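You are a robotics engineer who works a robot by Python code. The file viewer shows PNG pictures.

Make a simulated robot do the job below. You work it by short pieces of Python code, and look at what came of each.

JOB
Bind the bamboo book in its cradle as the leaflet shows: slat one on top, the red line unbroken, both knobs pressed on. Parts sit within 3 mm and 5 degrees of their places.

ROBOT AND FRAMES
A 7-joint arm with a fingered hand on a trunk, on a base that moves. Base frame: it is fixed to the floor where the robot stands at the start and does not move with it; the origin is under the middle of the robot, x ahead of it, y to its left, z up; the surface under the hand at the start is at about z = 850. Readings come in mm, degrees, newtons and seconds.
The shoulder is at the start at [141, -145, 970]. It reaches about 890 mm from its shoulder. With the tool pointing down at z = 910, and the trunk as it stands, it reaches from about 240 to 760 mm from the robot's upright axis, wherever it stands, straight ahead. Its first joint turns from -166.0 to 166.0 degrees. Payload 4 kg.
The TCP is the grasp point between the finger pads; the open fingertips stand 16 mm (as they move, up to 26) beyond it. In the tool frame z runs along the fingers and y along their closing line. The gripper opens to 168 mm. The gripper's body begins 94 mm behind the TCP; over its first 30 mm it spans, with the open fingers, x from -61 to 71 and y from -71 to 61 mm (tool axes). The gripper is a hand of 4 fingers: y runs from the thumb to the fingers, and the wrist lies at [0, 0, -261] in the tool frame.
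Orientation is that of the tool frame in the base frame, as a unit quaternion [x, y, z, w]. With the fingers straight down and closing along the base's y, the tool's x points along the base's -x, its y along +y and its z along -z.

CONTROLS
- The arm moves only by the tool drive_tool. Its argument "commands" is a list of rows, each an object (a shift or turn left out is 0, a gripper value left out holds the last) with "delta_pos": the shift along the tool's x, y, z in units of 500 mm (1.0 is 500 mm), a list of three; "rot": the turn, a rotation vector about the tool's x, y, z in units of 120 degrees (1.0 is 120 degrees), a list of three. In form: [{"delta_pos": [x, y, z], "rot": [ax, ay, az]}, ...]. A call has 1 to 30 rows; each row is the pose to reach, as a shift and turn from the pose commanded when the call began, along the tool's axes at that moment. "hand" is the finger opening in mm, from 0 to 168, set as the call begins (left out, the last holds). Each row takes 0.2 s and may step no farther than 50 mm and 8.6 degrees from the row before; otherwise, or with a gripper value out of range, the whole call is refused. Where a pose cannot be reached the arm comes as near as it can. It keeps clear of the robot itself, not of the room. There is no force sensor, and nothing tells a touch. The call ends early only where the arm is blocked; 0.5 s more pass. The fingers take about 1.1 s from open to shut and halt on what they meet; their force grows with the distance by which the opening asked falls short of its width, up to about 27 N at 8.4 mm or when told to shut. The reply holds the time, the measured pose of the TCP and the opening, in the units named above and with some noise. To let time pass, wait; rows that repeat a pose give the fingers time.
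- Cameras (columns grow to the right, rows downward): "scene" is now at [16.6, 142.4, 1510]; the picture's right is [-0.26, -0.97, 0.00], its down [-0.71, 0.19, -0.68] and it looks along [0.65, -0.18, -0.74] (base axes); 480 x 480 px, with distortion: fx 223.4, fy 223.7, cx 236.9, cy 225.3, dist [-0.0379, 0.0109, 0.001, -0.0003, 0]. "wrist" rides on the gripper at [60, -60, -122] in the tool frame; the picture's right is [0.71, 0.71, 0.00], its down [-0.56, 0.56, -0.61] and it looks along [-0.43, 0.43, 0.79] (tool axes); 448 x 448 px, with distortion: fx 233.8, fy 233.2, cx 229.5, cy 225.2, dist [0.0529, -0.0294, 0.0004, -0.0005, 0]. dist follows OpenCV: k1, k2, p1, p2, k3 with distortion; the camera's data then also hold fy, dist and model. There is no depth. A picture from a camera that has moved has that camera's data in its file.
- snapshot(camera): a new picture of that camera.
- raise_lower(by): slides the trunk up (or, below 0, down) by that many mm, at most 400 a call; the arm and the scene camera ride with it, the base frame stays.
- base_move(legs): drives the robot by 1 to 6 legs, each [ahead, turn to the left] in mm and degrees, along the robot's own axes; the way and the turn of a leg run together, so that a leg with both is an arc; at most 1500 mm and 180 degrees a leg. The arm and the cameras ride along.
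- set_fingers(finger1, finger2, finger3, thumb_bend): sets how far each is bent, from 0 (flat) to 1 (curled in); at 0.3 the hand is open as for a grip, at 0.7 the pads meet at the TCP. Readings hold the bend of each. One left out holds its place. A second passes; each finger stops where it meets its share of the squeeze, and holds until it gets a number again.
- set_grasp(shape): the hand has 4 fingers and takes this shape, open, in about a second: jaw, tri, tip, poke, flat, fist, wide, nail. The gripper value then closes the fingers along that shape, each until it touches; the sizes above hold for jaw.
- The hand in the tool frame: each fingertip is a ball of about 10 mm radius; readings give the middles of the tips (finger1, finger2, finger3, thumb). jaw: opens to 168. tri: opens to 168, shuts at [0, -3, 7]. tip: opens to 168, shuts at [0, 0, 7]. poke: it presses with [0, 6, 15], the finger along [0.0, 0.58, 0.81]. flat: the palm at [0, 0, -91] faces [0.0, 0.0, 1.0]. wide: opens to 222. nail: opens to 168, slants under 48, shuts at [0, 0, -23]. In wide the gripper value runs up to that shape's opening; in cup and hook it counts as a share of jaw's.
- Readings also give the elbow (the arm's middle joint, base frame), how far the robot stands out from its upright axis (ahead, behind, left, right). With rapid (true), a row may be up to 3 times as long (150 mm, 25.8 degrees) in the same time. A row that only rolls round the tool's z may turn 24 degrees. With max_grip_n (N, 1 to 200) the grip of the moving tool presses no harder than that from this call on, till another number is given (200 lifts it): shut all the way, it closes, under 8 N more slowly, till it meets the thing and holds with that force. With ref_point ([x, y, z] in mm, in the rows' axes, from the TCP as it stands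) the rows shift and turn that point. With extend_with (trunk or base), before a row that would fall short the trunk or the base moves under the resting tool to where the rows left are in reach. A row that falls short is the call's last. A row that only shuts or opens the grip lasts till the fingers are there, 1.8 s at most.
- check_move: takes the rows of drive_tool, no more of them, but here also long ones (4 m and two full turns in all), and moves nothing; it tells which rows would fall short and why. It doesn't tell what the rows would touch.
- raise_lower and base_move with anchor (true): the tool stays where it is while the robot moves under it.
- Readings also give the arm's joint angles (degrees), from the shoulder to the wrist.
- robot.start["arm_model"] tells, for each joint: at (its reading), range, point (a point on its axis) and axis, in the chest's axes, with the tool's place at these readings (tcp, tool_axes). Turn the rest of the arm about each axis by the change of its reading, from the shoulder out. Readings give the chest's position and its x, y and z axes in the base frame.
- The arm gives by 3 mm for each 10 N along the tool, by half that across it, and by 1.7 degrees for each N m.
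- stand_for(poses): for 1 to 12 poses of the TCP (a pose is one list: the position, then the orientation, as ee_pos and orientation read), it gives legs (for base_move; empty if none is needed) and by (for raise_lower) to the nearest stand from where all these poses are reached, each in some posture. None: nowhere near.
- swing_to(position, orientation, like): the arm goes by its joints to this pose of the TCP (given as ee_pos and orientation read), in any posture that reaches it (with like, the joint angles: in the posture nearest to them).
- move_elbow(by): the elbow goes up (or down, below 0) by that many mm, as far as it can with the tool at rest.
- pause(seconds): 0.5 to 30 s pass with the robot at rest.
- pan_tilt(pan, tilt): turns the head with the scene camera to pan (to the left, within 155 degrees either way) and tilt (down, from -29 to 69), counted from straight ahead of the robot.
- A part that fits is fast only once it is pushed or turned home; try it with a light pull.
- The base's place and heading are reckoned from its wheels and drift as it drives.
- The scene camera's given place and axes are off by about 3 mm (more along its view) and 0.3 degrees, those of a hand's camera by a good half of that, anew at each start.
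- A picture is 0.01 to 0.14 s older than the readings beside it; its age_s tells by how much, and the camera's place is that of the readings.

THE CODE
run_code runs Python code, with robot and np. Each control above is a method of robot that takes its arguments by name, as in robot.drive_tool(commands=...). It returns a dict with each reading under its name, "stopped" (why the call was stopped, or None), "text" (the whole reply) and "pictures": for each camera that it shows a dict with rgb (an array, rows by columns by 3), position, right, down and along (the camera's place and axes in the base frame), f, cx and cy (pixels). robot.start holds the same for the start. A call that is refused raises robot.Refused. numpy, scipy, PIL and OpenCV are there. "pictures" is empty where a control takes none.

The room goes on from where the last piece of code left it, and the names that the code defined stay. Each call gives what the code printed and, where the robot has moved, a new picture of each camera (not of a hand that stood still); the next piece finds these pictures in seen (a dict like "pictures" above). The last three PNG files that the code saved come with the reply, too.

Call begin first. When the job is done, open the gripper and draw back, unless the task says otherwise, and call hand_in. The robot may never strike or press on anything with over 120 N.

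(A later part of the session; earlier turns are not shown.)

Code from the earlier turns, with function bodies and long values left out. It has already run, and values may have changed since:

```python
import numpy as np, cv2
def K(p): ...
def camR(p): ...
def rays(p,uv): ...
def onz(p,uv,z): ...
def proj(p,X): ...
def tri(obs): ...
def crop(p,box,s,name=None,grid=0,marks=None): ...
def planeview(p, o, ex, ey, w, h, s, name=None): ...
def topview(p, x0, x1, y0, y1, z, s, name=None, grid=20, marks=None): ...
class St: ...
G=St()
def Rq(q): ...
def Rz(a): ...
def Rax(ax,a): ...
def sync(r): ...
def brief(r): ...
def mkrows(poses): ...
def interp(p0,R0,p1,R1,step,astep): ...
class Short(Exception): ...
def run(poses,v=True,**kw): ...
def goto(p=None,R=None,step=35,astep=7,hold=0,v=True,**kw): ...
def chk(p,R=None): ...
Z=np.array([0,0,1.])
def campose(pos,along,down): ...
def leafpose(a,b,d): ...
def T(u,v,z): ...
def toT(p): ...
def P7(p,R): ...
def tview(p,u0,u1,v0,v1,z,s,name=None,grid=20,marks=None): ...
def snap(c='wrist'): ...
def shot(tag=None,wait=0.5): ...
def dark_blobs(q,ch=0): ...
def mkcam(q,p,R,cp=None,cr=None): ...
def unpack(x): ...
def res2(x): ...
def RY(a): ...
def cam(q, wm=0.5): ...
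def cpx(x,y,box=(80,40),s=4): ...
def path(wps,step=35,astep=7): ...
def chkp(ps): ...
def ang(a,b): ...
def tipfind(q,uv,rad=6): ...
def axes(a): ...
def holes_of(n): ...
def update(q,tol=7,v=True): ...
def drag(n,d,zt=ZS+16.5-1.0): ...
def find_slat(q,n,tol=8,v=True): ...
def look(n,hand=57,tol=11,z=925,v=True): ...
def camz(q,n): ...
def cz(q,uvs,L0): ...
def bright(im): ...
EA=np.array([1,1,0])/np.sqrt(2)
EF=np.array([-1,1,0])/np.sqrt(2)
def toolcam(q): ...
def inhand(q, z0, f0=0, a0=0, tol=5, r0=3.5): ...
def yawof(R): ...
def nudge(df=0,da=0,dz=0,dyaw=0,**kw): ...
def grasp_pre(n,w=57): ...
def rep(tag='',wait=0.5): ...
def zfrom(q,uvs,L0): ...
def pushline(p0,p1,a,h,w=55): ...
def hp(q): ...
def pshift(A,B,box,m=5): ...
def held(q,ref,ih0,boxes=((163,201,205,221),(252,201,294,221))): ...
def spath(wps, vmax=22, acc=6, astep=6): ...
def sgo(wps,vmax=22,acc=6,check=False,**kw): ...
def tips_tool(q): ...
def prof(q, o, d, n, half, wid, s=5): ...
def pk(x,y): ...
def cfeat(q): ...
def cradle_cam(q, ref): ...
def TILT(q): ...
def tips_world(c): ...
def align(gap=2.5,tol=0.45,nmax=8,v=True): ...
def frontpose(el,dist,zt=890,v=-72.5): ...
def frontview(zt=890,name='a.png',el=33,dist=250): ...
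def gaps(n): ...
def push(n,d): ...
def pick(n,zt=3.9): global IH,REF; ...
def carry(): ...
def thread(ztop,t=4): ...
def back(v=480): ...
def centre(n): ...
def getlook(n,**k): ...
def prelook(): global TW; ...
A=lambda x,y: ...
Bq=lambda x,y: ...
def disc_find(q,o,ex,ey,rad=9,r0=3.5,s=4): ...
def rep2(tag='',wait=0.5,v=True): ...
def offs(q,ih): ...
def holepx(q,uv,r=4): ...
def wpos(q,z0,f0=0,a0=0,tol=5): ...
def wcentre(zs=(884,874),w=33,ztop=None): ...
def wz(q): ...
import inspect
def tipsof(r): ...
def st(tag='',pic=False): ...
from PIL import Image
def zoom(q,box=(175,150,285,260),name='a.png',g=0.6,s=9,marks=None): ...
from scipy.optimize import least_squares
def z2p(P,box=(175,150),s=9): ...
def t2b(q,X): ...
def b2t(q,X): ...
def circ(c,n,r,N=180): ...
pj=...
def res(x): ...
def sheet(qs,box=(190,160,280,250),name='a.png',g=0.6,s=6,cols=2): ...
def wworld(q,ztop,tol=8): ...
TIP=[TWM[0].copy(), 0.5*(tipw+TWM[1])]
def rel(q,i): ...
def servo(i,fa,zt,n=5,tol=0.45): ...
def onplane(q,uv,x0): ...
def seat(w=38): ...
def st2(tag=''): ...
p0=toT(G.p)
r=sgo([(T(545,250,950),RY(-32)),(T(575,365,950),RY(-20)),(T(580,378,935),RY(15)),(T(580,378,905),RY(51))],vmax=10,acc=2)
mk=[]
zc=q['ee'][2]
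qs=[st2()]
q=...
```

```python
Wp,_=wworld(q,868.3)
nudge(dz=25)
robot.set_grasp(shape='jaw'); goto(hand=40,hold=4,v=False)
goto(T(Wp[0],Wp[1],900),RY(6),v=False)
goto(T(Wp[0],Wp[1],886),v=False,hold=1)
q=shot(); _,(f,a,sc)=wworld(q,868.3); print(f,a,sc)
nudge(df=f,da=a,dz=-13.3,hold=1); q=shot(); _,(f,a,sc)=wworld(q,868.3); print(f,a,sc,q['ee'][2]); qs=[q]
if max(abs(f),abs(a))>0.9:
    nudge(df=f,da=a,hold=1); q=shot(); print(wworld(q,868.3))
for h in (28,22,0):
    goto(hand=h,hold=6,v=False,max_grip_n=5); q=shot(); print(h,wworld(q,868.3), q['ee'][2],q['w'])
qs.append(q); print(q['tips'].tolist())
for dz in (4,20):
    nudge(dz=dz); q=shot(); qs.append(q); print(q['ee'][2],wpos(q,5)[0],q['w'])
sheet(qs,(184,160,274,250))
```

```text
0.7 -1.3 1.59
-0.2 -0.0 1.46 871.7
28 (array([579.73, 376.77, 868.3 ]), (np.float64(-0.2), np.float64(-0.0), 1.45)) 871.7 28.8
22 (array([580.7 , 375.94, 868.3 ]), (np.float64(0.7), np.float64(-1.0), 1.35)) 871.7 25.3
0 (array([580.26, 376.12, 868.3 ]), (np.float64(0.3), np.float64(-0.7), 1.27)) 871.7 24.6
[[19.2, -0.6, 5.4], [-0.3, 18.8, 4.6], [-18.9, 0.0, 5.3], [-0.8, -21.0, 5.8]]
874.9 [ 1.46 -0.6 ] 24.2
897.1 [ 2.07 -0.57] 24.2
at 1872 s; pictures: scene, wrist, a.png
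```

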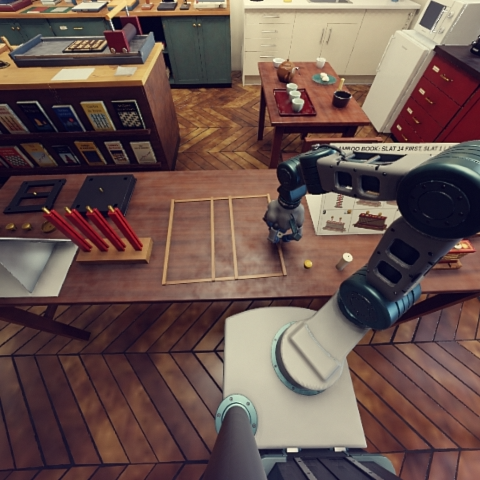

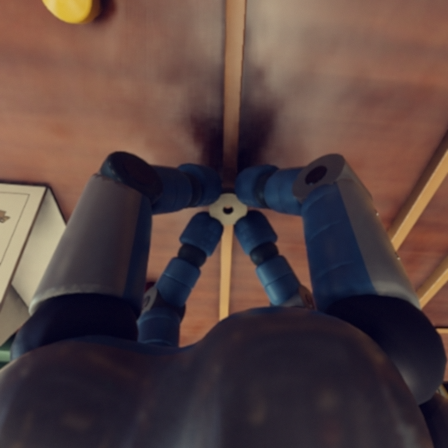

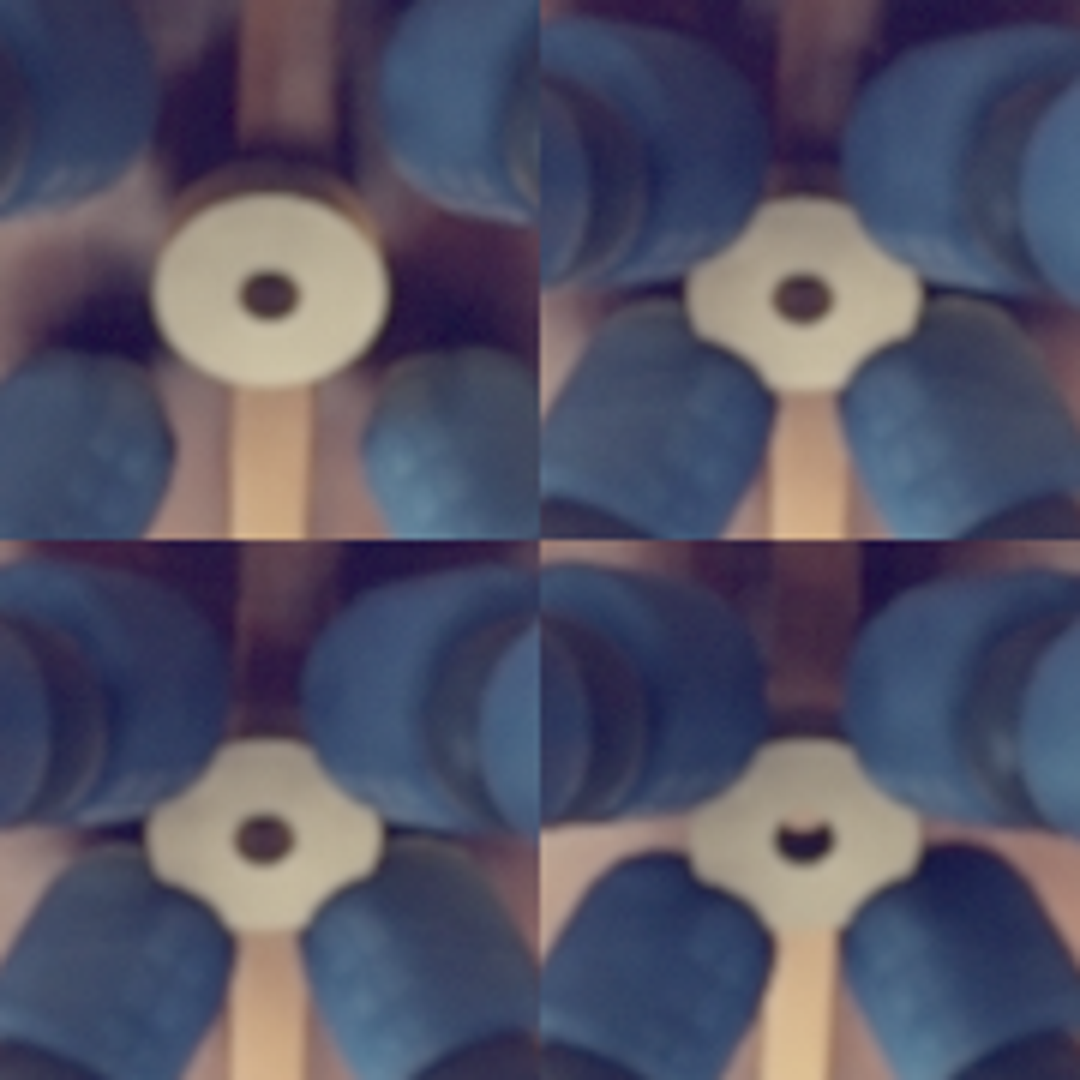

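```python
wps=[(T(590,390,1000),RY(1)),(T(605,400,1100),RY(1)),(T(580,220,1100),RY(1)),(T(560,0,1050),RY(1)),(T(505,-23,1025),RY(1))]
r=sgo(wps,vmax=18,acc=4); print(r['stopped'],r['joint angles'],r['chest position'])
r=goto(T(495.5,-23.6,1004),RY(1),v=False,hold=1)
q=shot(); print(wpos(q,3.5)[0])
d,c=rel(q,0); print(d,c['fres'],toT(c['p']),toT(q['ee']))
m=[(*np.ravel(proj(c,TIP[0])),'lime'),(*np.ravel(proj(c,TIP[0]-Z*17.7)),'lime')]
print(m)
zoom(q,(190,150,270,230),s=12,g=0.7,marks=m)
```

```text
None [90.1, -52.8, 5.2, 97.1, 1.2, 77.6, -85.1] [260.4, 300.7, 1054.1]
[ 0.87 -0.88]
[ 0.7  -0.32 38.79] 0.563333488763547 [ 494.43  -23.14 1004.14] [ 495.08  -22.84 1004.1 ]
[(np.float64(228.13650733707524), np.float64(183.98442898834352), 'lime'), (np.float64(228.2742733277952), np.float64(173.7874924922441), 'lime')]
at 1882 s; pictures: scene, wrist, a.png
```

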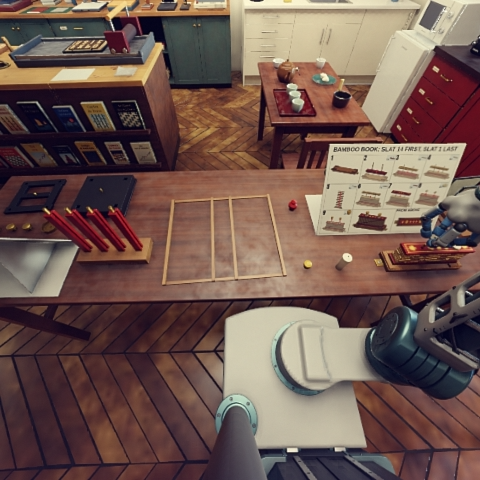

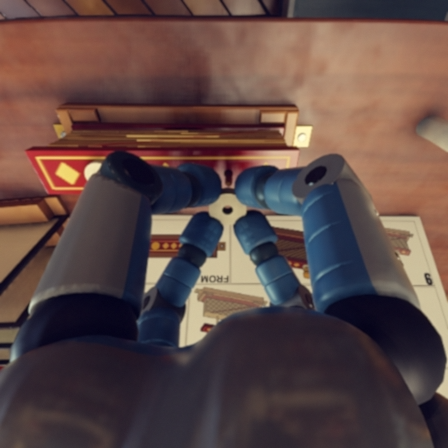

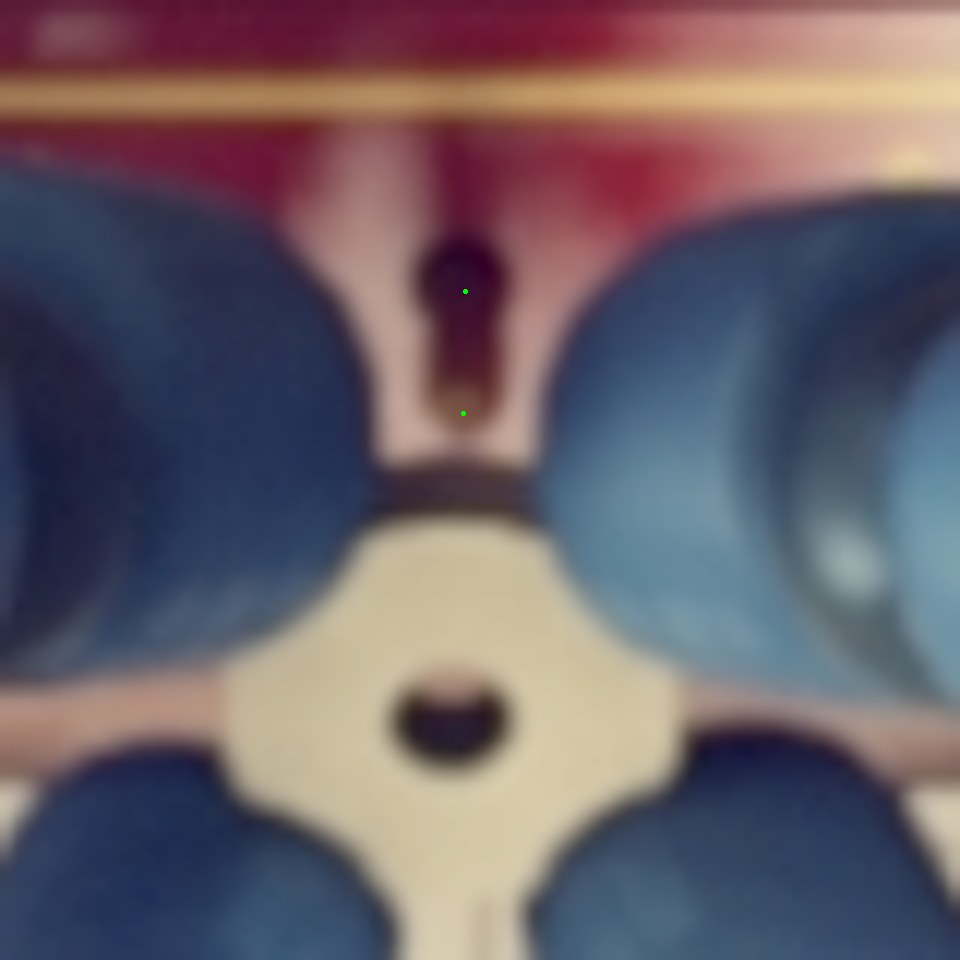

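```python
tipw=onz(c,(228.05,183.3),965.35); print(toT(tipw)); TIP[0]=0.5*(TIP[0]+tipw)
q,c,d=servo(0,(0.3,-0.8),14.5)
qs=[]
for k in range(4):
    nudge(dz=-3.2); q=shot(); qs.append(q)
    d,c=rel(q,0); print(np.round(d,2),'fres %.2f'%c['fres'],end=' ')
    print('cmd %.1f ee %.1f'%(G.p[2],q['ee'][2]),wpos(q,3.5)[0],q['w'])
    if q['ee'][2]-G.p[2]>2.5: break
sheet(qs,(198,178,258,238),s=9)
```

```text
[494.52 -23.68 965.35]
tip in tool f,a,z [ 0.47 -0.32 38.93] fres 0.56 ee z 1004.2
tip in tool f,a,z [-1.03 -0.09 13.17] fres 0.49 ee z 977.4
tip in tool f,a,z [ 0.48 -1.34 14.26] fres 0.60 ee z 979.8
tip in tool f,a,z [ 0.5  -0.3  15.22] fres 0.56 ee z 980.9
tip in tool f,a,z [ 0.57 -1.21 15.1 ] fres 0.57 ee z 980.8
[ 0.56 -1.04 11.65] fres 0.52 cmd 977.2 ee 977.6 [ 0.76 -0.97] 23.3
[ 0.45 -0.87  8.82] fres 0.56 cmd 974.0 ee 974.6 [ 0.28 -0.9 ] 22.6
[ 0.45 -1.09  4.94] fres 0.48 cmd 970.8 ee 970.9 [ 1.04 -0.89] 23.3
[ 0.47 -0.93  1.97] fres 0.57 cmd 967.6 ee 967.0 [-0.36 -0.95] 22.7
at 1893 s; pictures: scene, wrist, a.png
```

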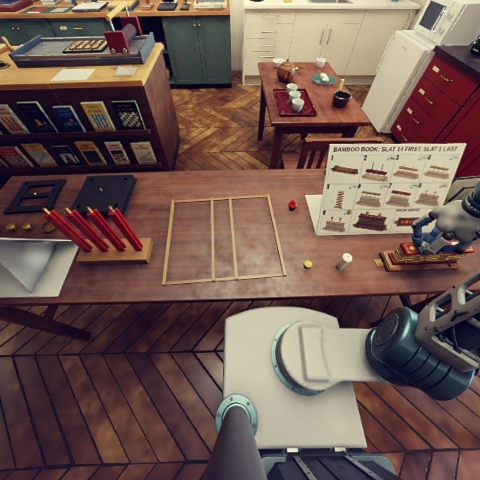

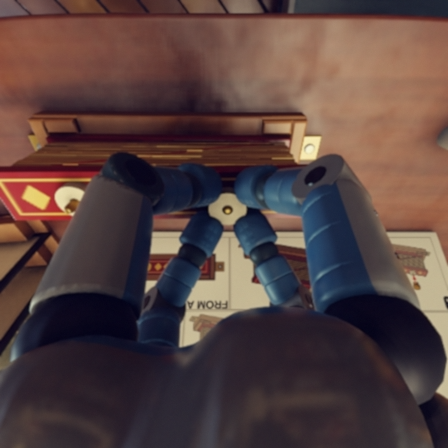

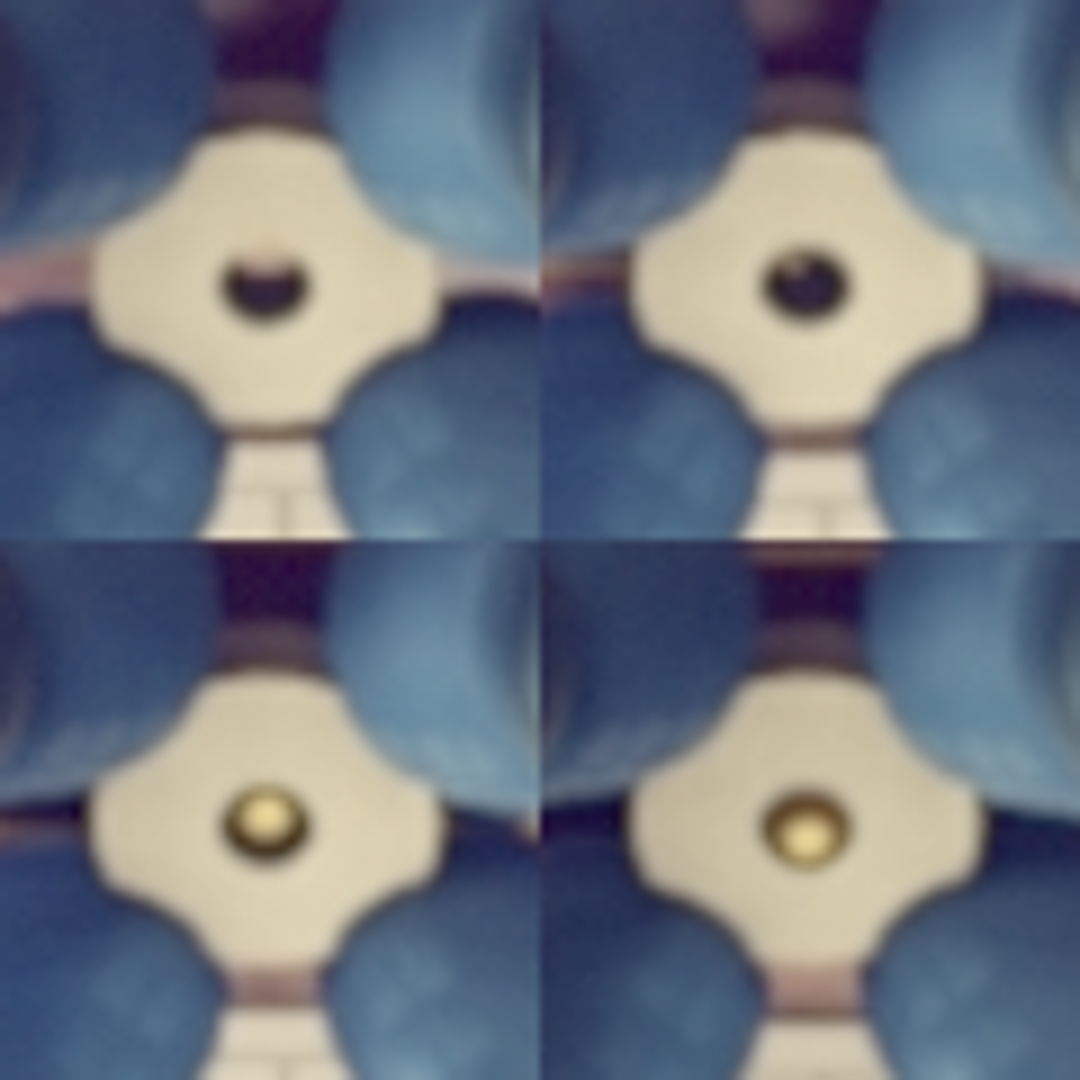

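```python
nudge(dz=-2.3); q=shot(); print('cmd %.1f ee %.1f'%(G.p[2],q['ee'][2]),q['w'])
goto(hand=40,hold=6,v=False)
nudge(dz=20)
goto(T(500,-73,1015),hand=168,hold=3,v=False)
q=shot(); zoom(q,(114,120,344,235),s=5,g=0.8,name='a.png')
r=sgo([(T(545,0,1050),RY(1)),(T(560,120,1060),RY(1))],vmax=20,acc=5)
q2=shot(); zoom(q2,(150,170,350,310),s=6,g=1.0,name='b.png')
```

```text
cmd 965.3 ee 965.5 25.0
at 1903 s; pictures: scene, wrist, a.png, b.png
```

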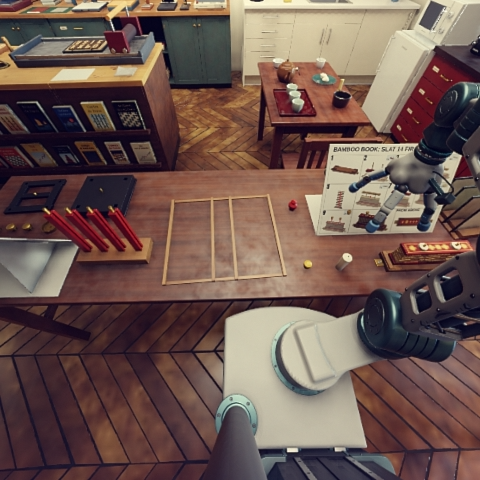

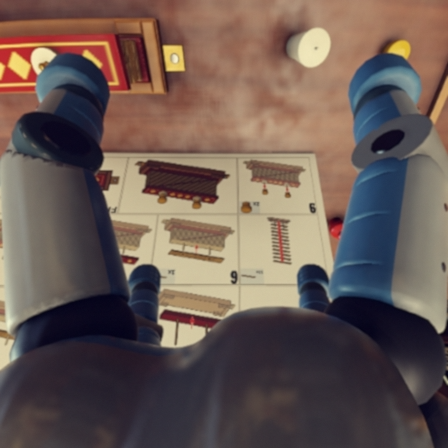

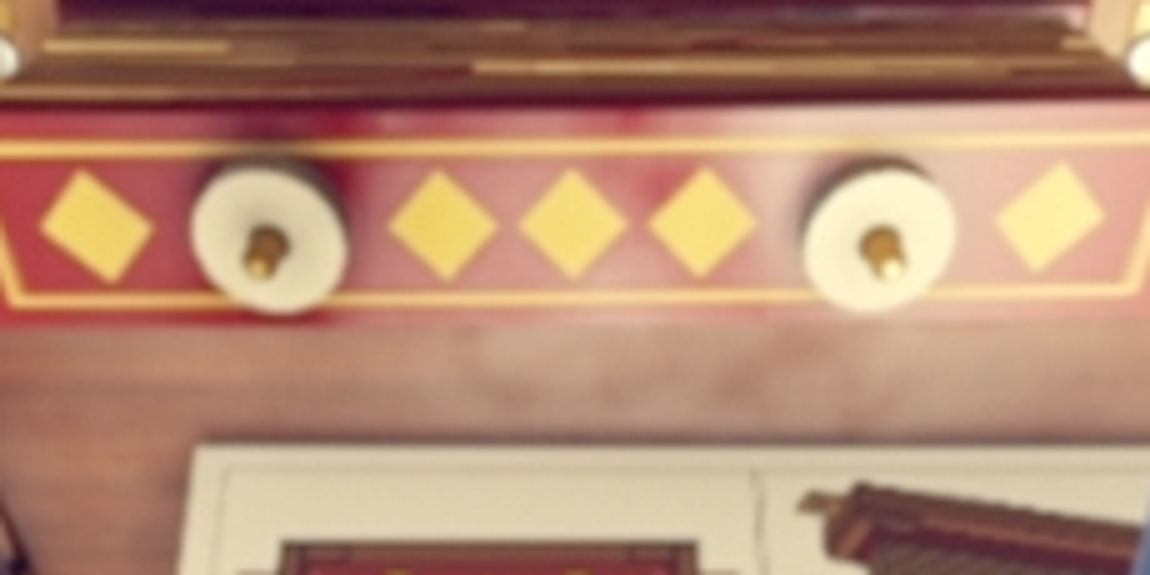

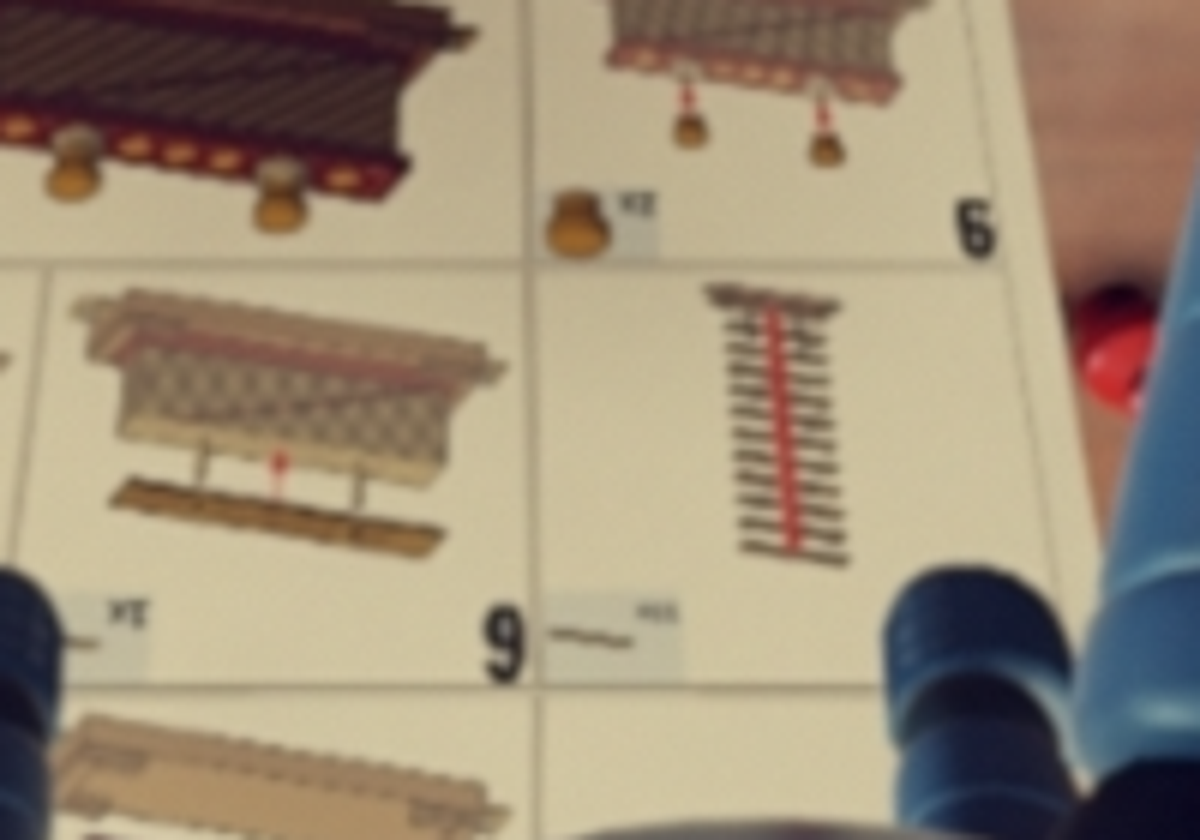

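```python
r=sgo([(T(580,220,1090),RY(1)),(T(560,297,1020),RY(1)),(T(530,297,950),RY(0))],vmax=20,acc=5,hand=70)
print(r['stopped'],r['joint angles'],r['chest position'])
qa=shot()
goto(T(486,297,925),RY(0),hold=1)
qb=shot()
goto(T(486,297,900),RY(0),hold=1)
qc=shot()
ims=[]
for qq in (qa,qb,qc):
    uv=np.ravel(proj(qq,T(486,297,864))); x,y=int(uv[0]),int(uv[1]); print(x-30,y-30)
    ims.append(qq['rgb'][y-30:y+30,x-30:x+30])
im=(255*(np.hstack(ims)/255.)**0.7).astype(np.uint8)
Image.fromarray(im).resize((180*8,60*8),Image.BICUBIC).save('a.png')
```

```text
None [60.1, -81.4, -16.3, 134.8, -0.5, 61.5, -23.7] [260.4, 300.8, 1054.1]
t 1908.2 ee [546.4, 161.5, 925.6] err [0.09 0.41 0.6 ] rerr [ 0.1  -0.06 -0.  ] w 71.2 J [64.7, -90.7, -20.1, 143.5, -0.3, 56.6, -19.1] stopped None
t 1909.5 ee [547.4, 160.0, 901.4] err [ 1.09 -1.09  1.4 ] rerr [ 0.26 -0.02 -0.  ] w 71.4 J [75.3, -100.5, -9.7, 139.8, -0.3, 49.9, -20.0] stopped None
196 78
197 142
198 155
at 1910 s; pictures: scene, wrist, a.png
```

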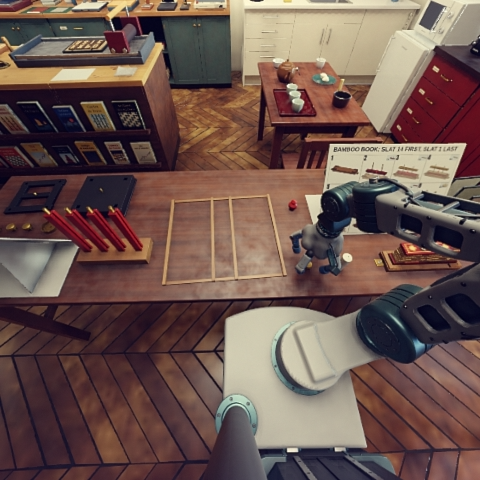

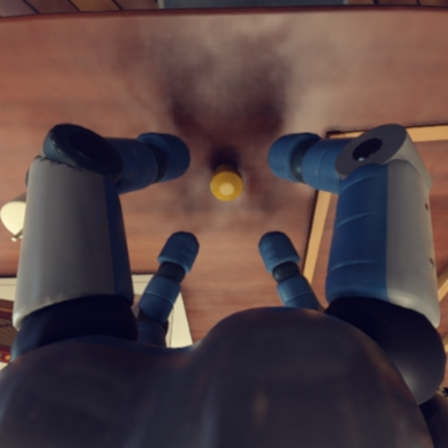

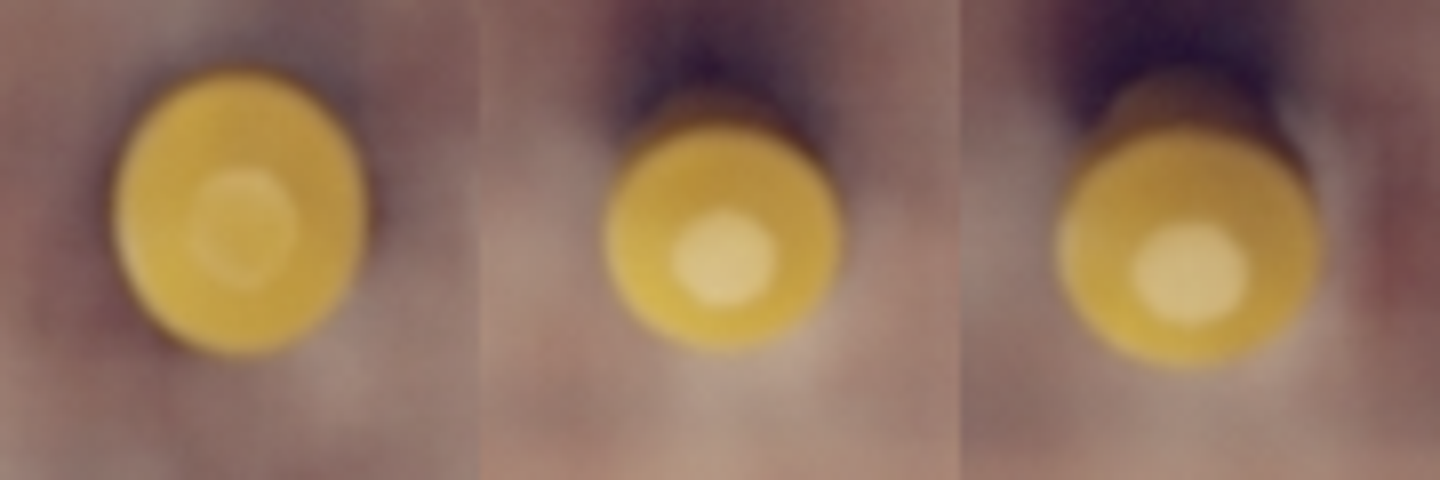

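```python
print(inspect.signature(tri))
uvs=[(225.9,106.0),(227.0,173.75),(226.25,188.5)]
def rr(X): return np.concatenate([np.ravel(proj(qq,X))-np.array(uv) for qq,uv in zip((qa,qb,qc),uvs)])
s=least_squares(rr,T(486,297,874)); K1=s.x; print(toT(K1),np.round(s.fun,2))
# overlay of a profile guess
def ring(c,r,z,N=36):
    t=np.linspace(0,2*np.pi,N,endpoint=False)
    return np.c_[c[0]+r*np.cos(t),c[1]+r*np.sin(t),np.full(N,z)]
K1c=onz(qc,uvs[2],K1[2])
mk=[]
for r_,z_,col in ((4.8,K1[2],'red'),(11.3,K1[2]-7,'lime'),(8.5,850,'cyan')):
    mk+=[(*p,col) for p in pj(qc,ring(K1c,r_,z_))]
zoom(qc,(198,150,258,210),s=16,marks=mk,g=0.5)
```

```text
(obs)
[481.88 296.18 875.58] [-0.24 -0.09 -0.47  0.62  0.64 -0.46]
at 1910 s; pictures: a.png
```

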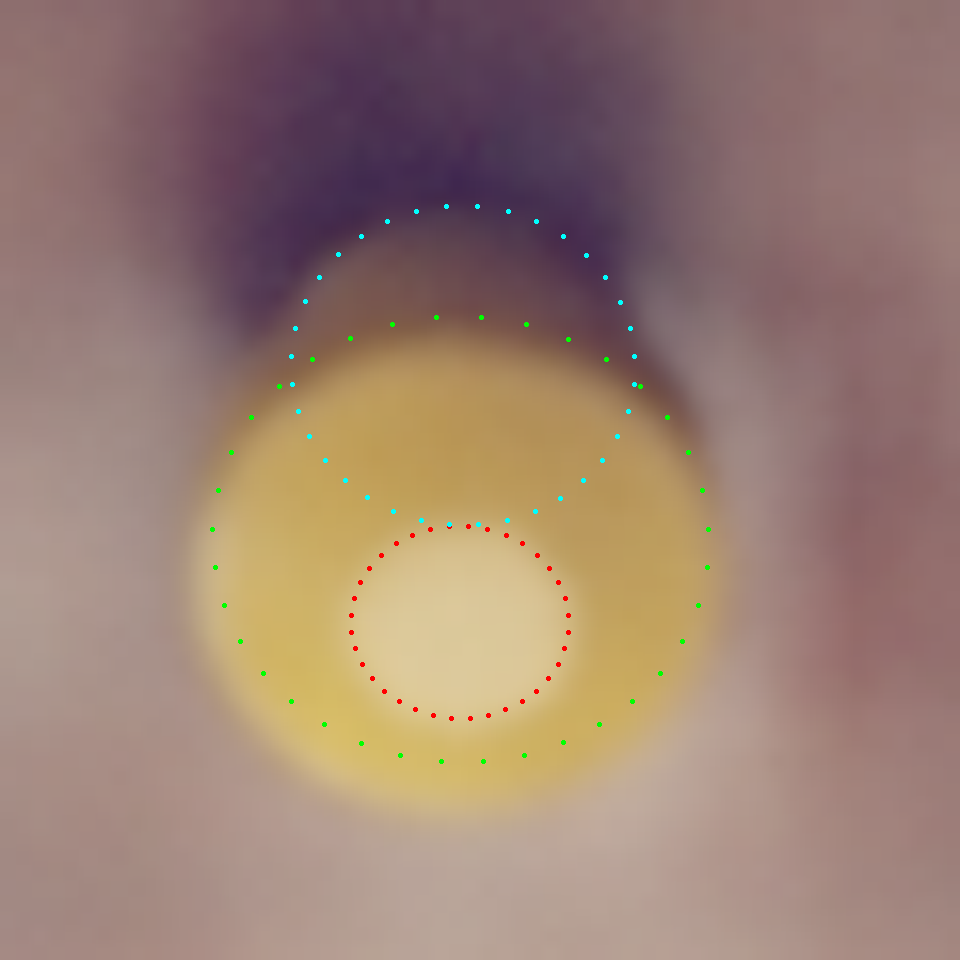

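```python
goto(T(490,297,930),v=False)
r=sgo([(T(520,380,930),RY(-45)),(T(520,450,915),RY(-100))],vmax=20,acc=5,hand=110)
goto(T(520,450,890),RY(-100),hold=1)
q=shot()
uv=np.ravel(proj(q,K1-Z*12)); x,y=int(uv[0]),int(uv[1]); print(x,y)
mk=[]
for r_,z_,col in ((4.8,K1[2],'red'),(12,K1[2]-5,'lime'),(12,K1[2]-11,'blue'),(8.5,850,'cyan')):
    mk+=[(*p,col) for p in pj(q,ring(K1,r_,z_,16))]
zoom(q,(x-20,y-20,x+20,y+20),s=22,marks=mk,g=0.6)
```

```text
t 1915.8 ee [620.1, 301.3, 889.2] err [ 1.35  1.22 -0.8 ] rerr [ 0.09  0.13 -0.19] w 109.3 J [66.9, -114.9, 11.4, 117.9, -0.3, 50.7, 103.0] stopped None
220 316
at 1916 s; pictures: scene, wrist, a.png
```

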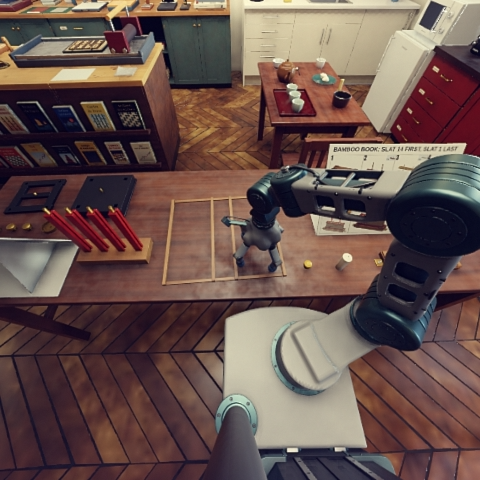

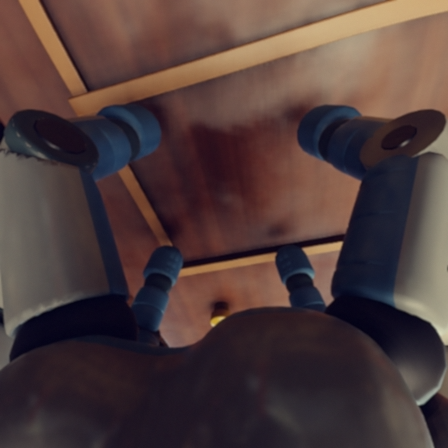

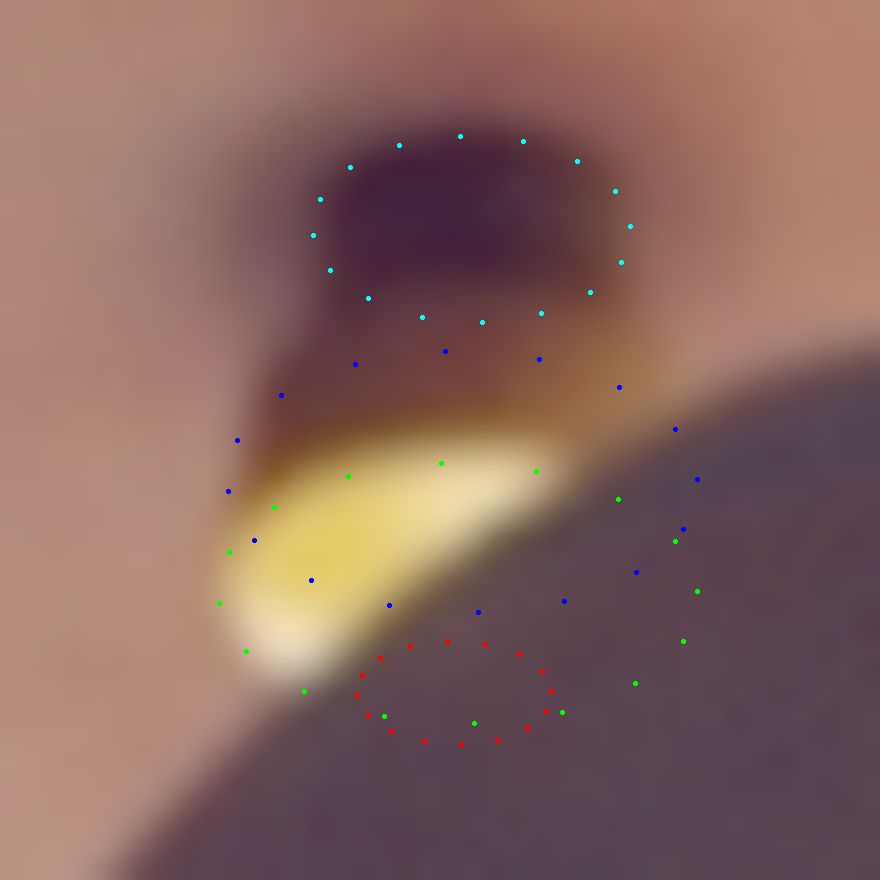

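```python
goto(T(514,420,892),RY(-100),hold=1)
q=shot()
uv=np.ravel(proj(q,K1-Z*12)); x,y=int(uv[0]),int(uv[1]); print(x,y)
mk=[]
for r_,z_,col in ((4.8,K1[2],'red'),(12,K1[2]-6,'lime'),(11,K1[2]-14,'blue'),(8.5,850,'cyan')):
    mk+=[(*p,col) for p in pj(q,ring(K1,r_,z_,16))]
zoom(q,(x-20,y-20,x+20,y+20),s=22,marks=mk,g=0.6)
```

```text
t 1917.1 ee [605.1, 273.7, 891.6] err [-0.09  1.04 -0.4 ] rerr [ 0.11  0.02 -0.08] w 109.4 J [70.2, -114.5, 7.6, 122.3, -0.3, 50.0, 99.2] stopped None
221 297
at 1918 s; pictures: scene, wrist, a.png
```

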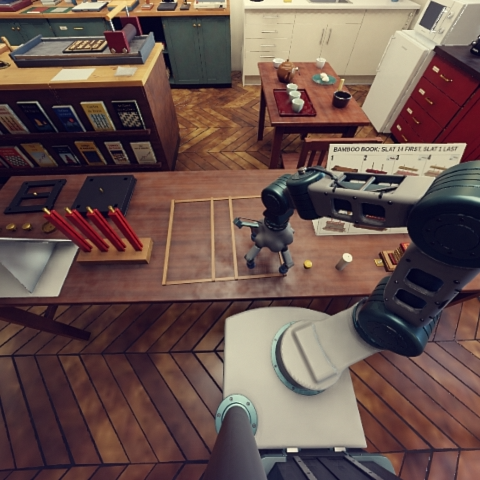

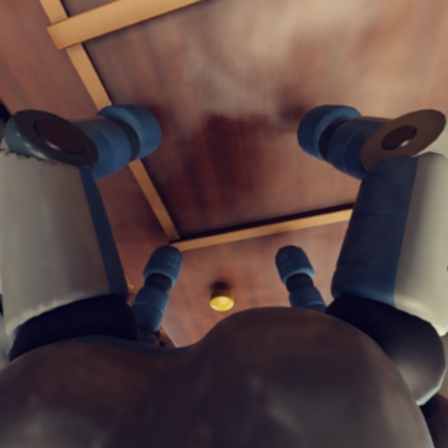

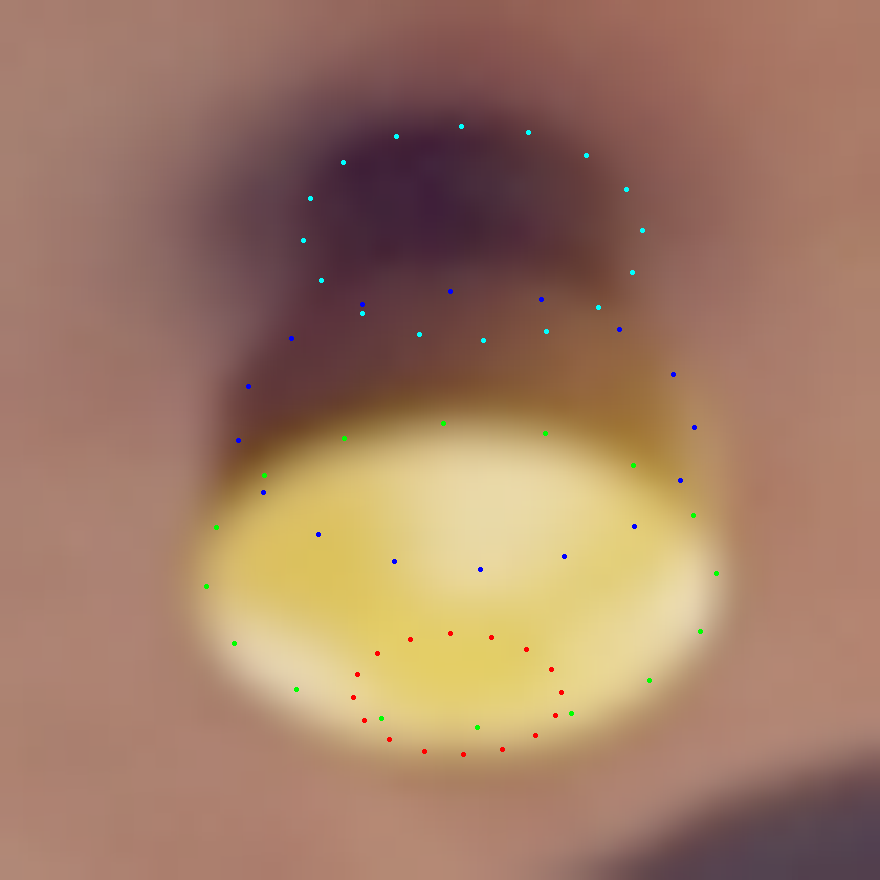

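```python
goto(T(514,420,930),v=False)
r=sgo([(T(515,370,935),RY(-50)),(T(484,297,930),RY(0))],vmax=20,acc=5,hand=46)
k=toT(K1); goto(T(k[0],k[1],895),hold=1)
def ktop(q,zt,f0=0,a0=0,rad=9,show=False):
    # flat top of the knob: fit the head's bright outline (dome shoulder ring) -> (f,a)
    img=q['rgb'].astype(np.float32)
    import cv2
    from scipy.ndimage import map_coordinates
    Y=(img[...,0]+img[...,1])/2-img[...,2]
    best=None
    def score(f,a):
        c=EF*f+EA*a+np.array([0,0,zt+5.5])
        out=[]
        for r_ in (10.6,13.4):
            P=pj(q,t2b(q,circ(c,np.array([0,0,1.]),r_,72)))
            out.append(map_coordinates(Y,[P[:,1],P[:,0]],order=1))
        return np.mean(out[0]-out[1])
    g=[(score(f,a),f,a) for f in np.arange(f0-rad,f0+rad+.1,1) for a in np.arange(a0-rad,a0+rad+.1,1)]
    _,f,a=max(g)
    g=[(score(f+i,a+j),f+i,a+j) for i in np.arange(-1,1.01,.2) for j in np.arange(-1,1.01,.2)]
    s,f,a=max(g)
    return np.array([f,a]),s
def kmarks(q,fa,zt):
    mk=[]
    for r_,dz,col in ((4.8,0,'red'),(12,5.5,'lime'),(8.5,25,'cyan')):
        mk+=[(*p,col) for p in pj(q,t2b(q,circ(EF*fa[0]+EA*fa[1]+np.array([0,0,zt+dz]),np.array([0,0,1.]),r_,24)))]
    return mk
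ZK=875.0
q=shot(); zt=q['ee'][2]-ZK; fa,s=ktop(q,zt); print(fa,s)
zoom(q,(188,150,268,230),s=12,marks=kmarks(q,fa,zt),g=0.7)
```

```text
t 1923.6 ee [540.3, 162.1, 894.9] err [-1.82  0.73 -0.1 ] rerr [ 0.04 -0.16 -0.  ] w 45.3 J [80.4, -105.5, -6.7, 138.4, -0.1, 48.3, -20.2] stopped None
[ 3.  -0.2] 56.782185
at 1924 s; pictures: scene, wrist, a.png
```

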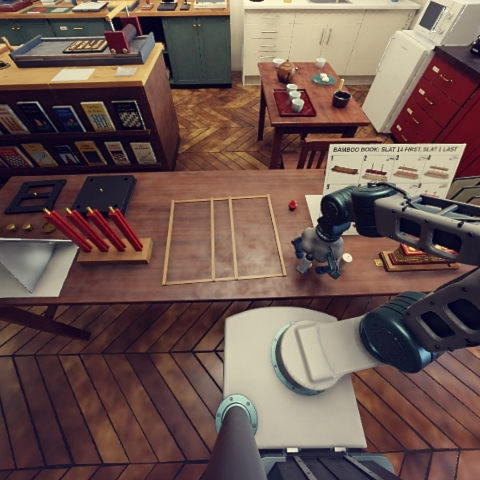

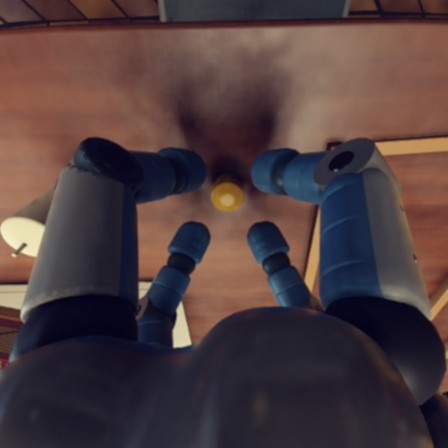

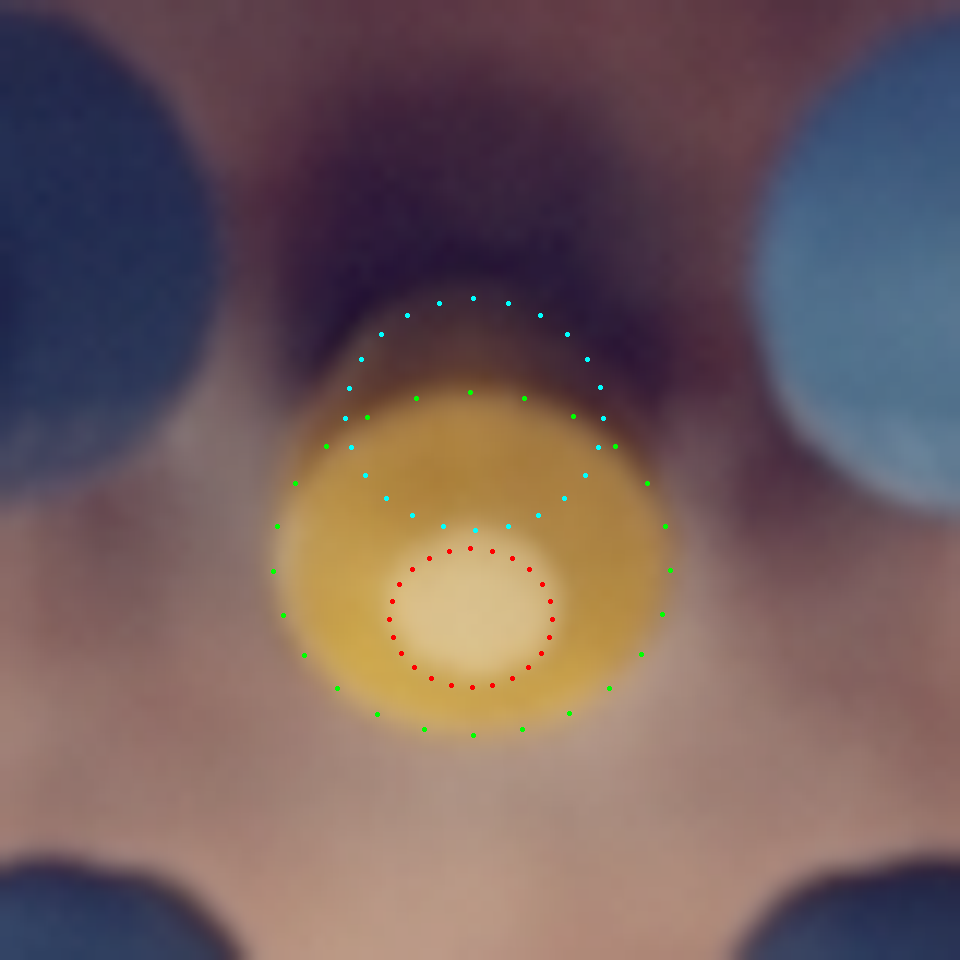

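```python
def ktop(q,zt,f0=0,a0=0,rad=6):
    img=q['rgb'].astype(np.float32)
    from scipy.ndimage import map_coordinates
    Y=(img[...,0]+img[...,1])/2-img[...,2]
    def score(f,a):
        c=EF*f+EA*a+np.array([0,0,zt+4.2])
        out=[]
        for r_ in (10.8,13.4):
            P=pj(q,t2b(q,circ(c,np.array([0,0,1.]),r_,72)))
            out.append(map_coordinates(Y,[P[:,1],P[:,0]],order=1))
        return np.mean(out[0]-out[1])
    g=[(score(f,a),f,a) for f in np.arange(f0-rad,f0+rad+.1,1) for a in np.arange(a0-rad,a0+rad+.1,1)]
    _,f,a=max(g)
    g=[(score(f+i,a+j),f+i,a+j) for i in np.arange(-1,1.01,.2) for j in np.arange(-1,1.01,.2)]
    s,f,a=max(g)
    return np.array([f,a]),s
def kmarks(q,fa,zt):
    mk=[]
    for r_,dz,col in ((4.8,0,'red'),(12,4.2,'lime'),(8.5,25,'cyan')):
        mk+=[(*p,col) for p in pj(q,t2b(q,circ(EF*fa[0]+EA*fa[1]+np.array([0,0,zt+dz]),np.array([0,0,1.]),r_,24)))]
    return mk
fa,s=ktop(q,zt); print(fa)
nudge(df=fa[0]-0.2,da=fa[1],dz=-24,hold=1,step=12)
for k in range(3):
    q=shot(); zt=q['ee'][2]-ZK; fa,s=ktop(q,zt); print(np.round(fa,1),q['ee'][2])
    if np.abs(fa-[0.2,-0.2]).max()<0.7: break
    nudge(df=fa[0]-0.2,da=fa[1]+0.2,hold=1)
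qs=[q]
for h in (29,22,0):
    goto(hand=h,hold=6,v=False,max_grip_n=8); q=shot(); print(h,q['ee'][2],q['w'],q['tips'].tolist()); qs.append(q)
sheet(qs,(189,170,269,250),s=6)
```

```text
[ 2.  -0.2]
[ 0.4 -1. ] 872.0
[-0.2 -0.8] 872.0
29 872.0 29.4 [[24.2, -0.1, 7.6], [-0.9, 23.4, 7.4], [-23.6, 0.0, 7.1], [0.1, -23.4, 7.2]]
22 872.0 28.3 [[19.0, -0.3, 4.5], [0.0, 18.2, 4.9], [-19.0, 0.8, 4.6], [-0.1, -19.9, 5.4]]
0 872.0 28.3 [[19.0, -0.3, 4.5], [0.0, 18.2, 4.9], [-19.0, 0.8, 4.6], [-0.1, -19.9, 5.4]]
at 1934 s; pictures: scene, wrist, a.png
```

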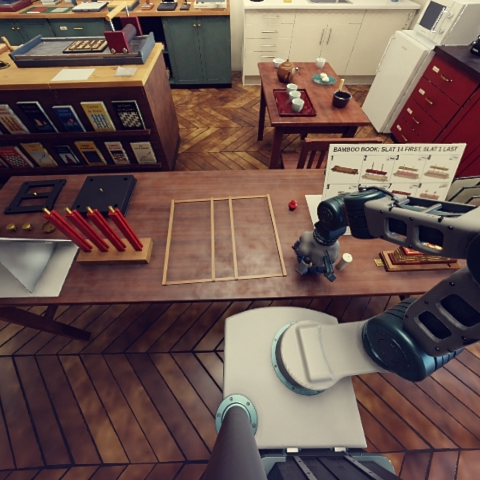

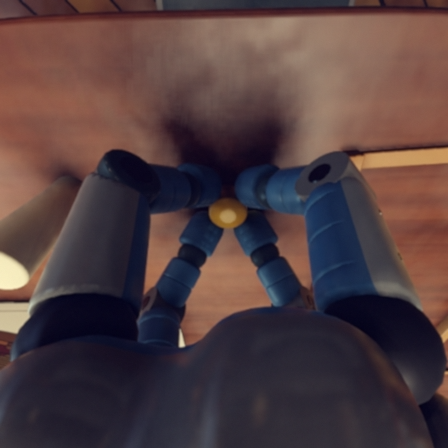

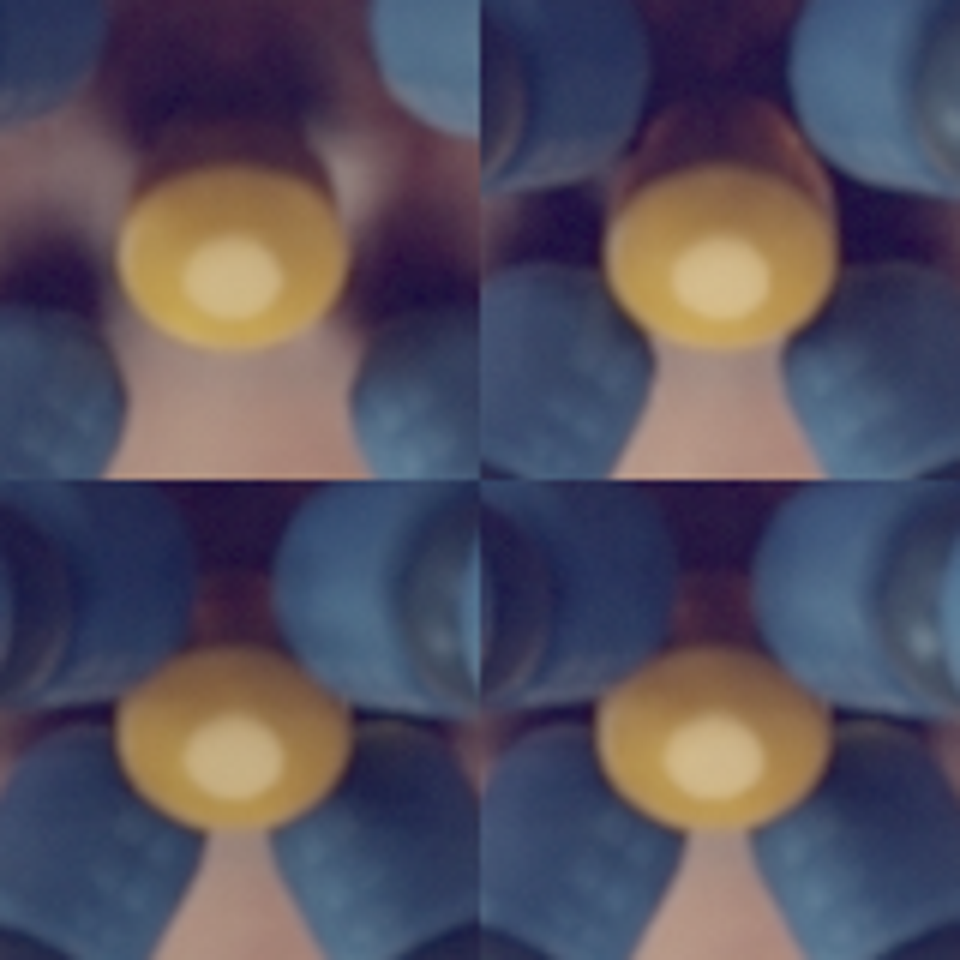

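```python
fa0,_=ktop(q,-3,rad=3); print(fa0); qs=[q]
nudge(dz=6); nudge(dz=20); q=shot(); print(ktop(q,-3,rad=3),q['w']); qs.append(q)
wps=[(T(520,300,960),RY(1)),(T(575,300,1040),RY(1)),(T(580,220,1100),RY(1)),(T(560,0,1055),RY(1)),(T(500,-115,1035),RY(1))]
r=sgo(wps,vmax=18,acc=4); print(r['stopped'],r['joint angles'],r['chest position'])
r=goto(T(497,-123.3,1020),RY(1),v=False,hold=1)
q=shot(); print(ktop(q,-3,rad=3),q['w']); qs.append(q)
d,c=rel(q,1); print(d,c['fres'],toT(c['p']),toT(q['ee']))
sheet(qs,(189,170,269,250),s=5,cols=3,name='b.png')
m=[(*np.ravel(proj(c,TIP[1])),'lime')]
zoom(q,(190,150,270,230),s=12,g=0.7,marks=m)
```

```text
[-0.  -0.8]
(array([-1.6, -2. ]), np.float32(57.39348)) 27.7
None [91.8, -43.8, 19.8, 76.0, 0.5, 84.0, -94.9] [261.2, 302.4, 1054.4]
(array([-0.8,  0.6]), np.float32(90.73207)) 27.6
[ 0.48 -0.35 53.22] 0.5112700278377957 [ 496.29 -122.81 1018.56] [ 496.64 -124.09 1019.6 ]
at 1946 s; pictures: scene, wrist, b.png, a.png
```

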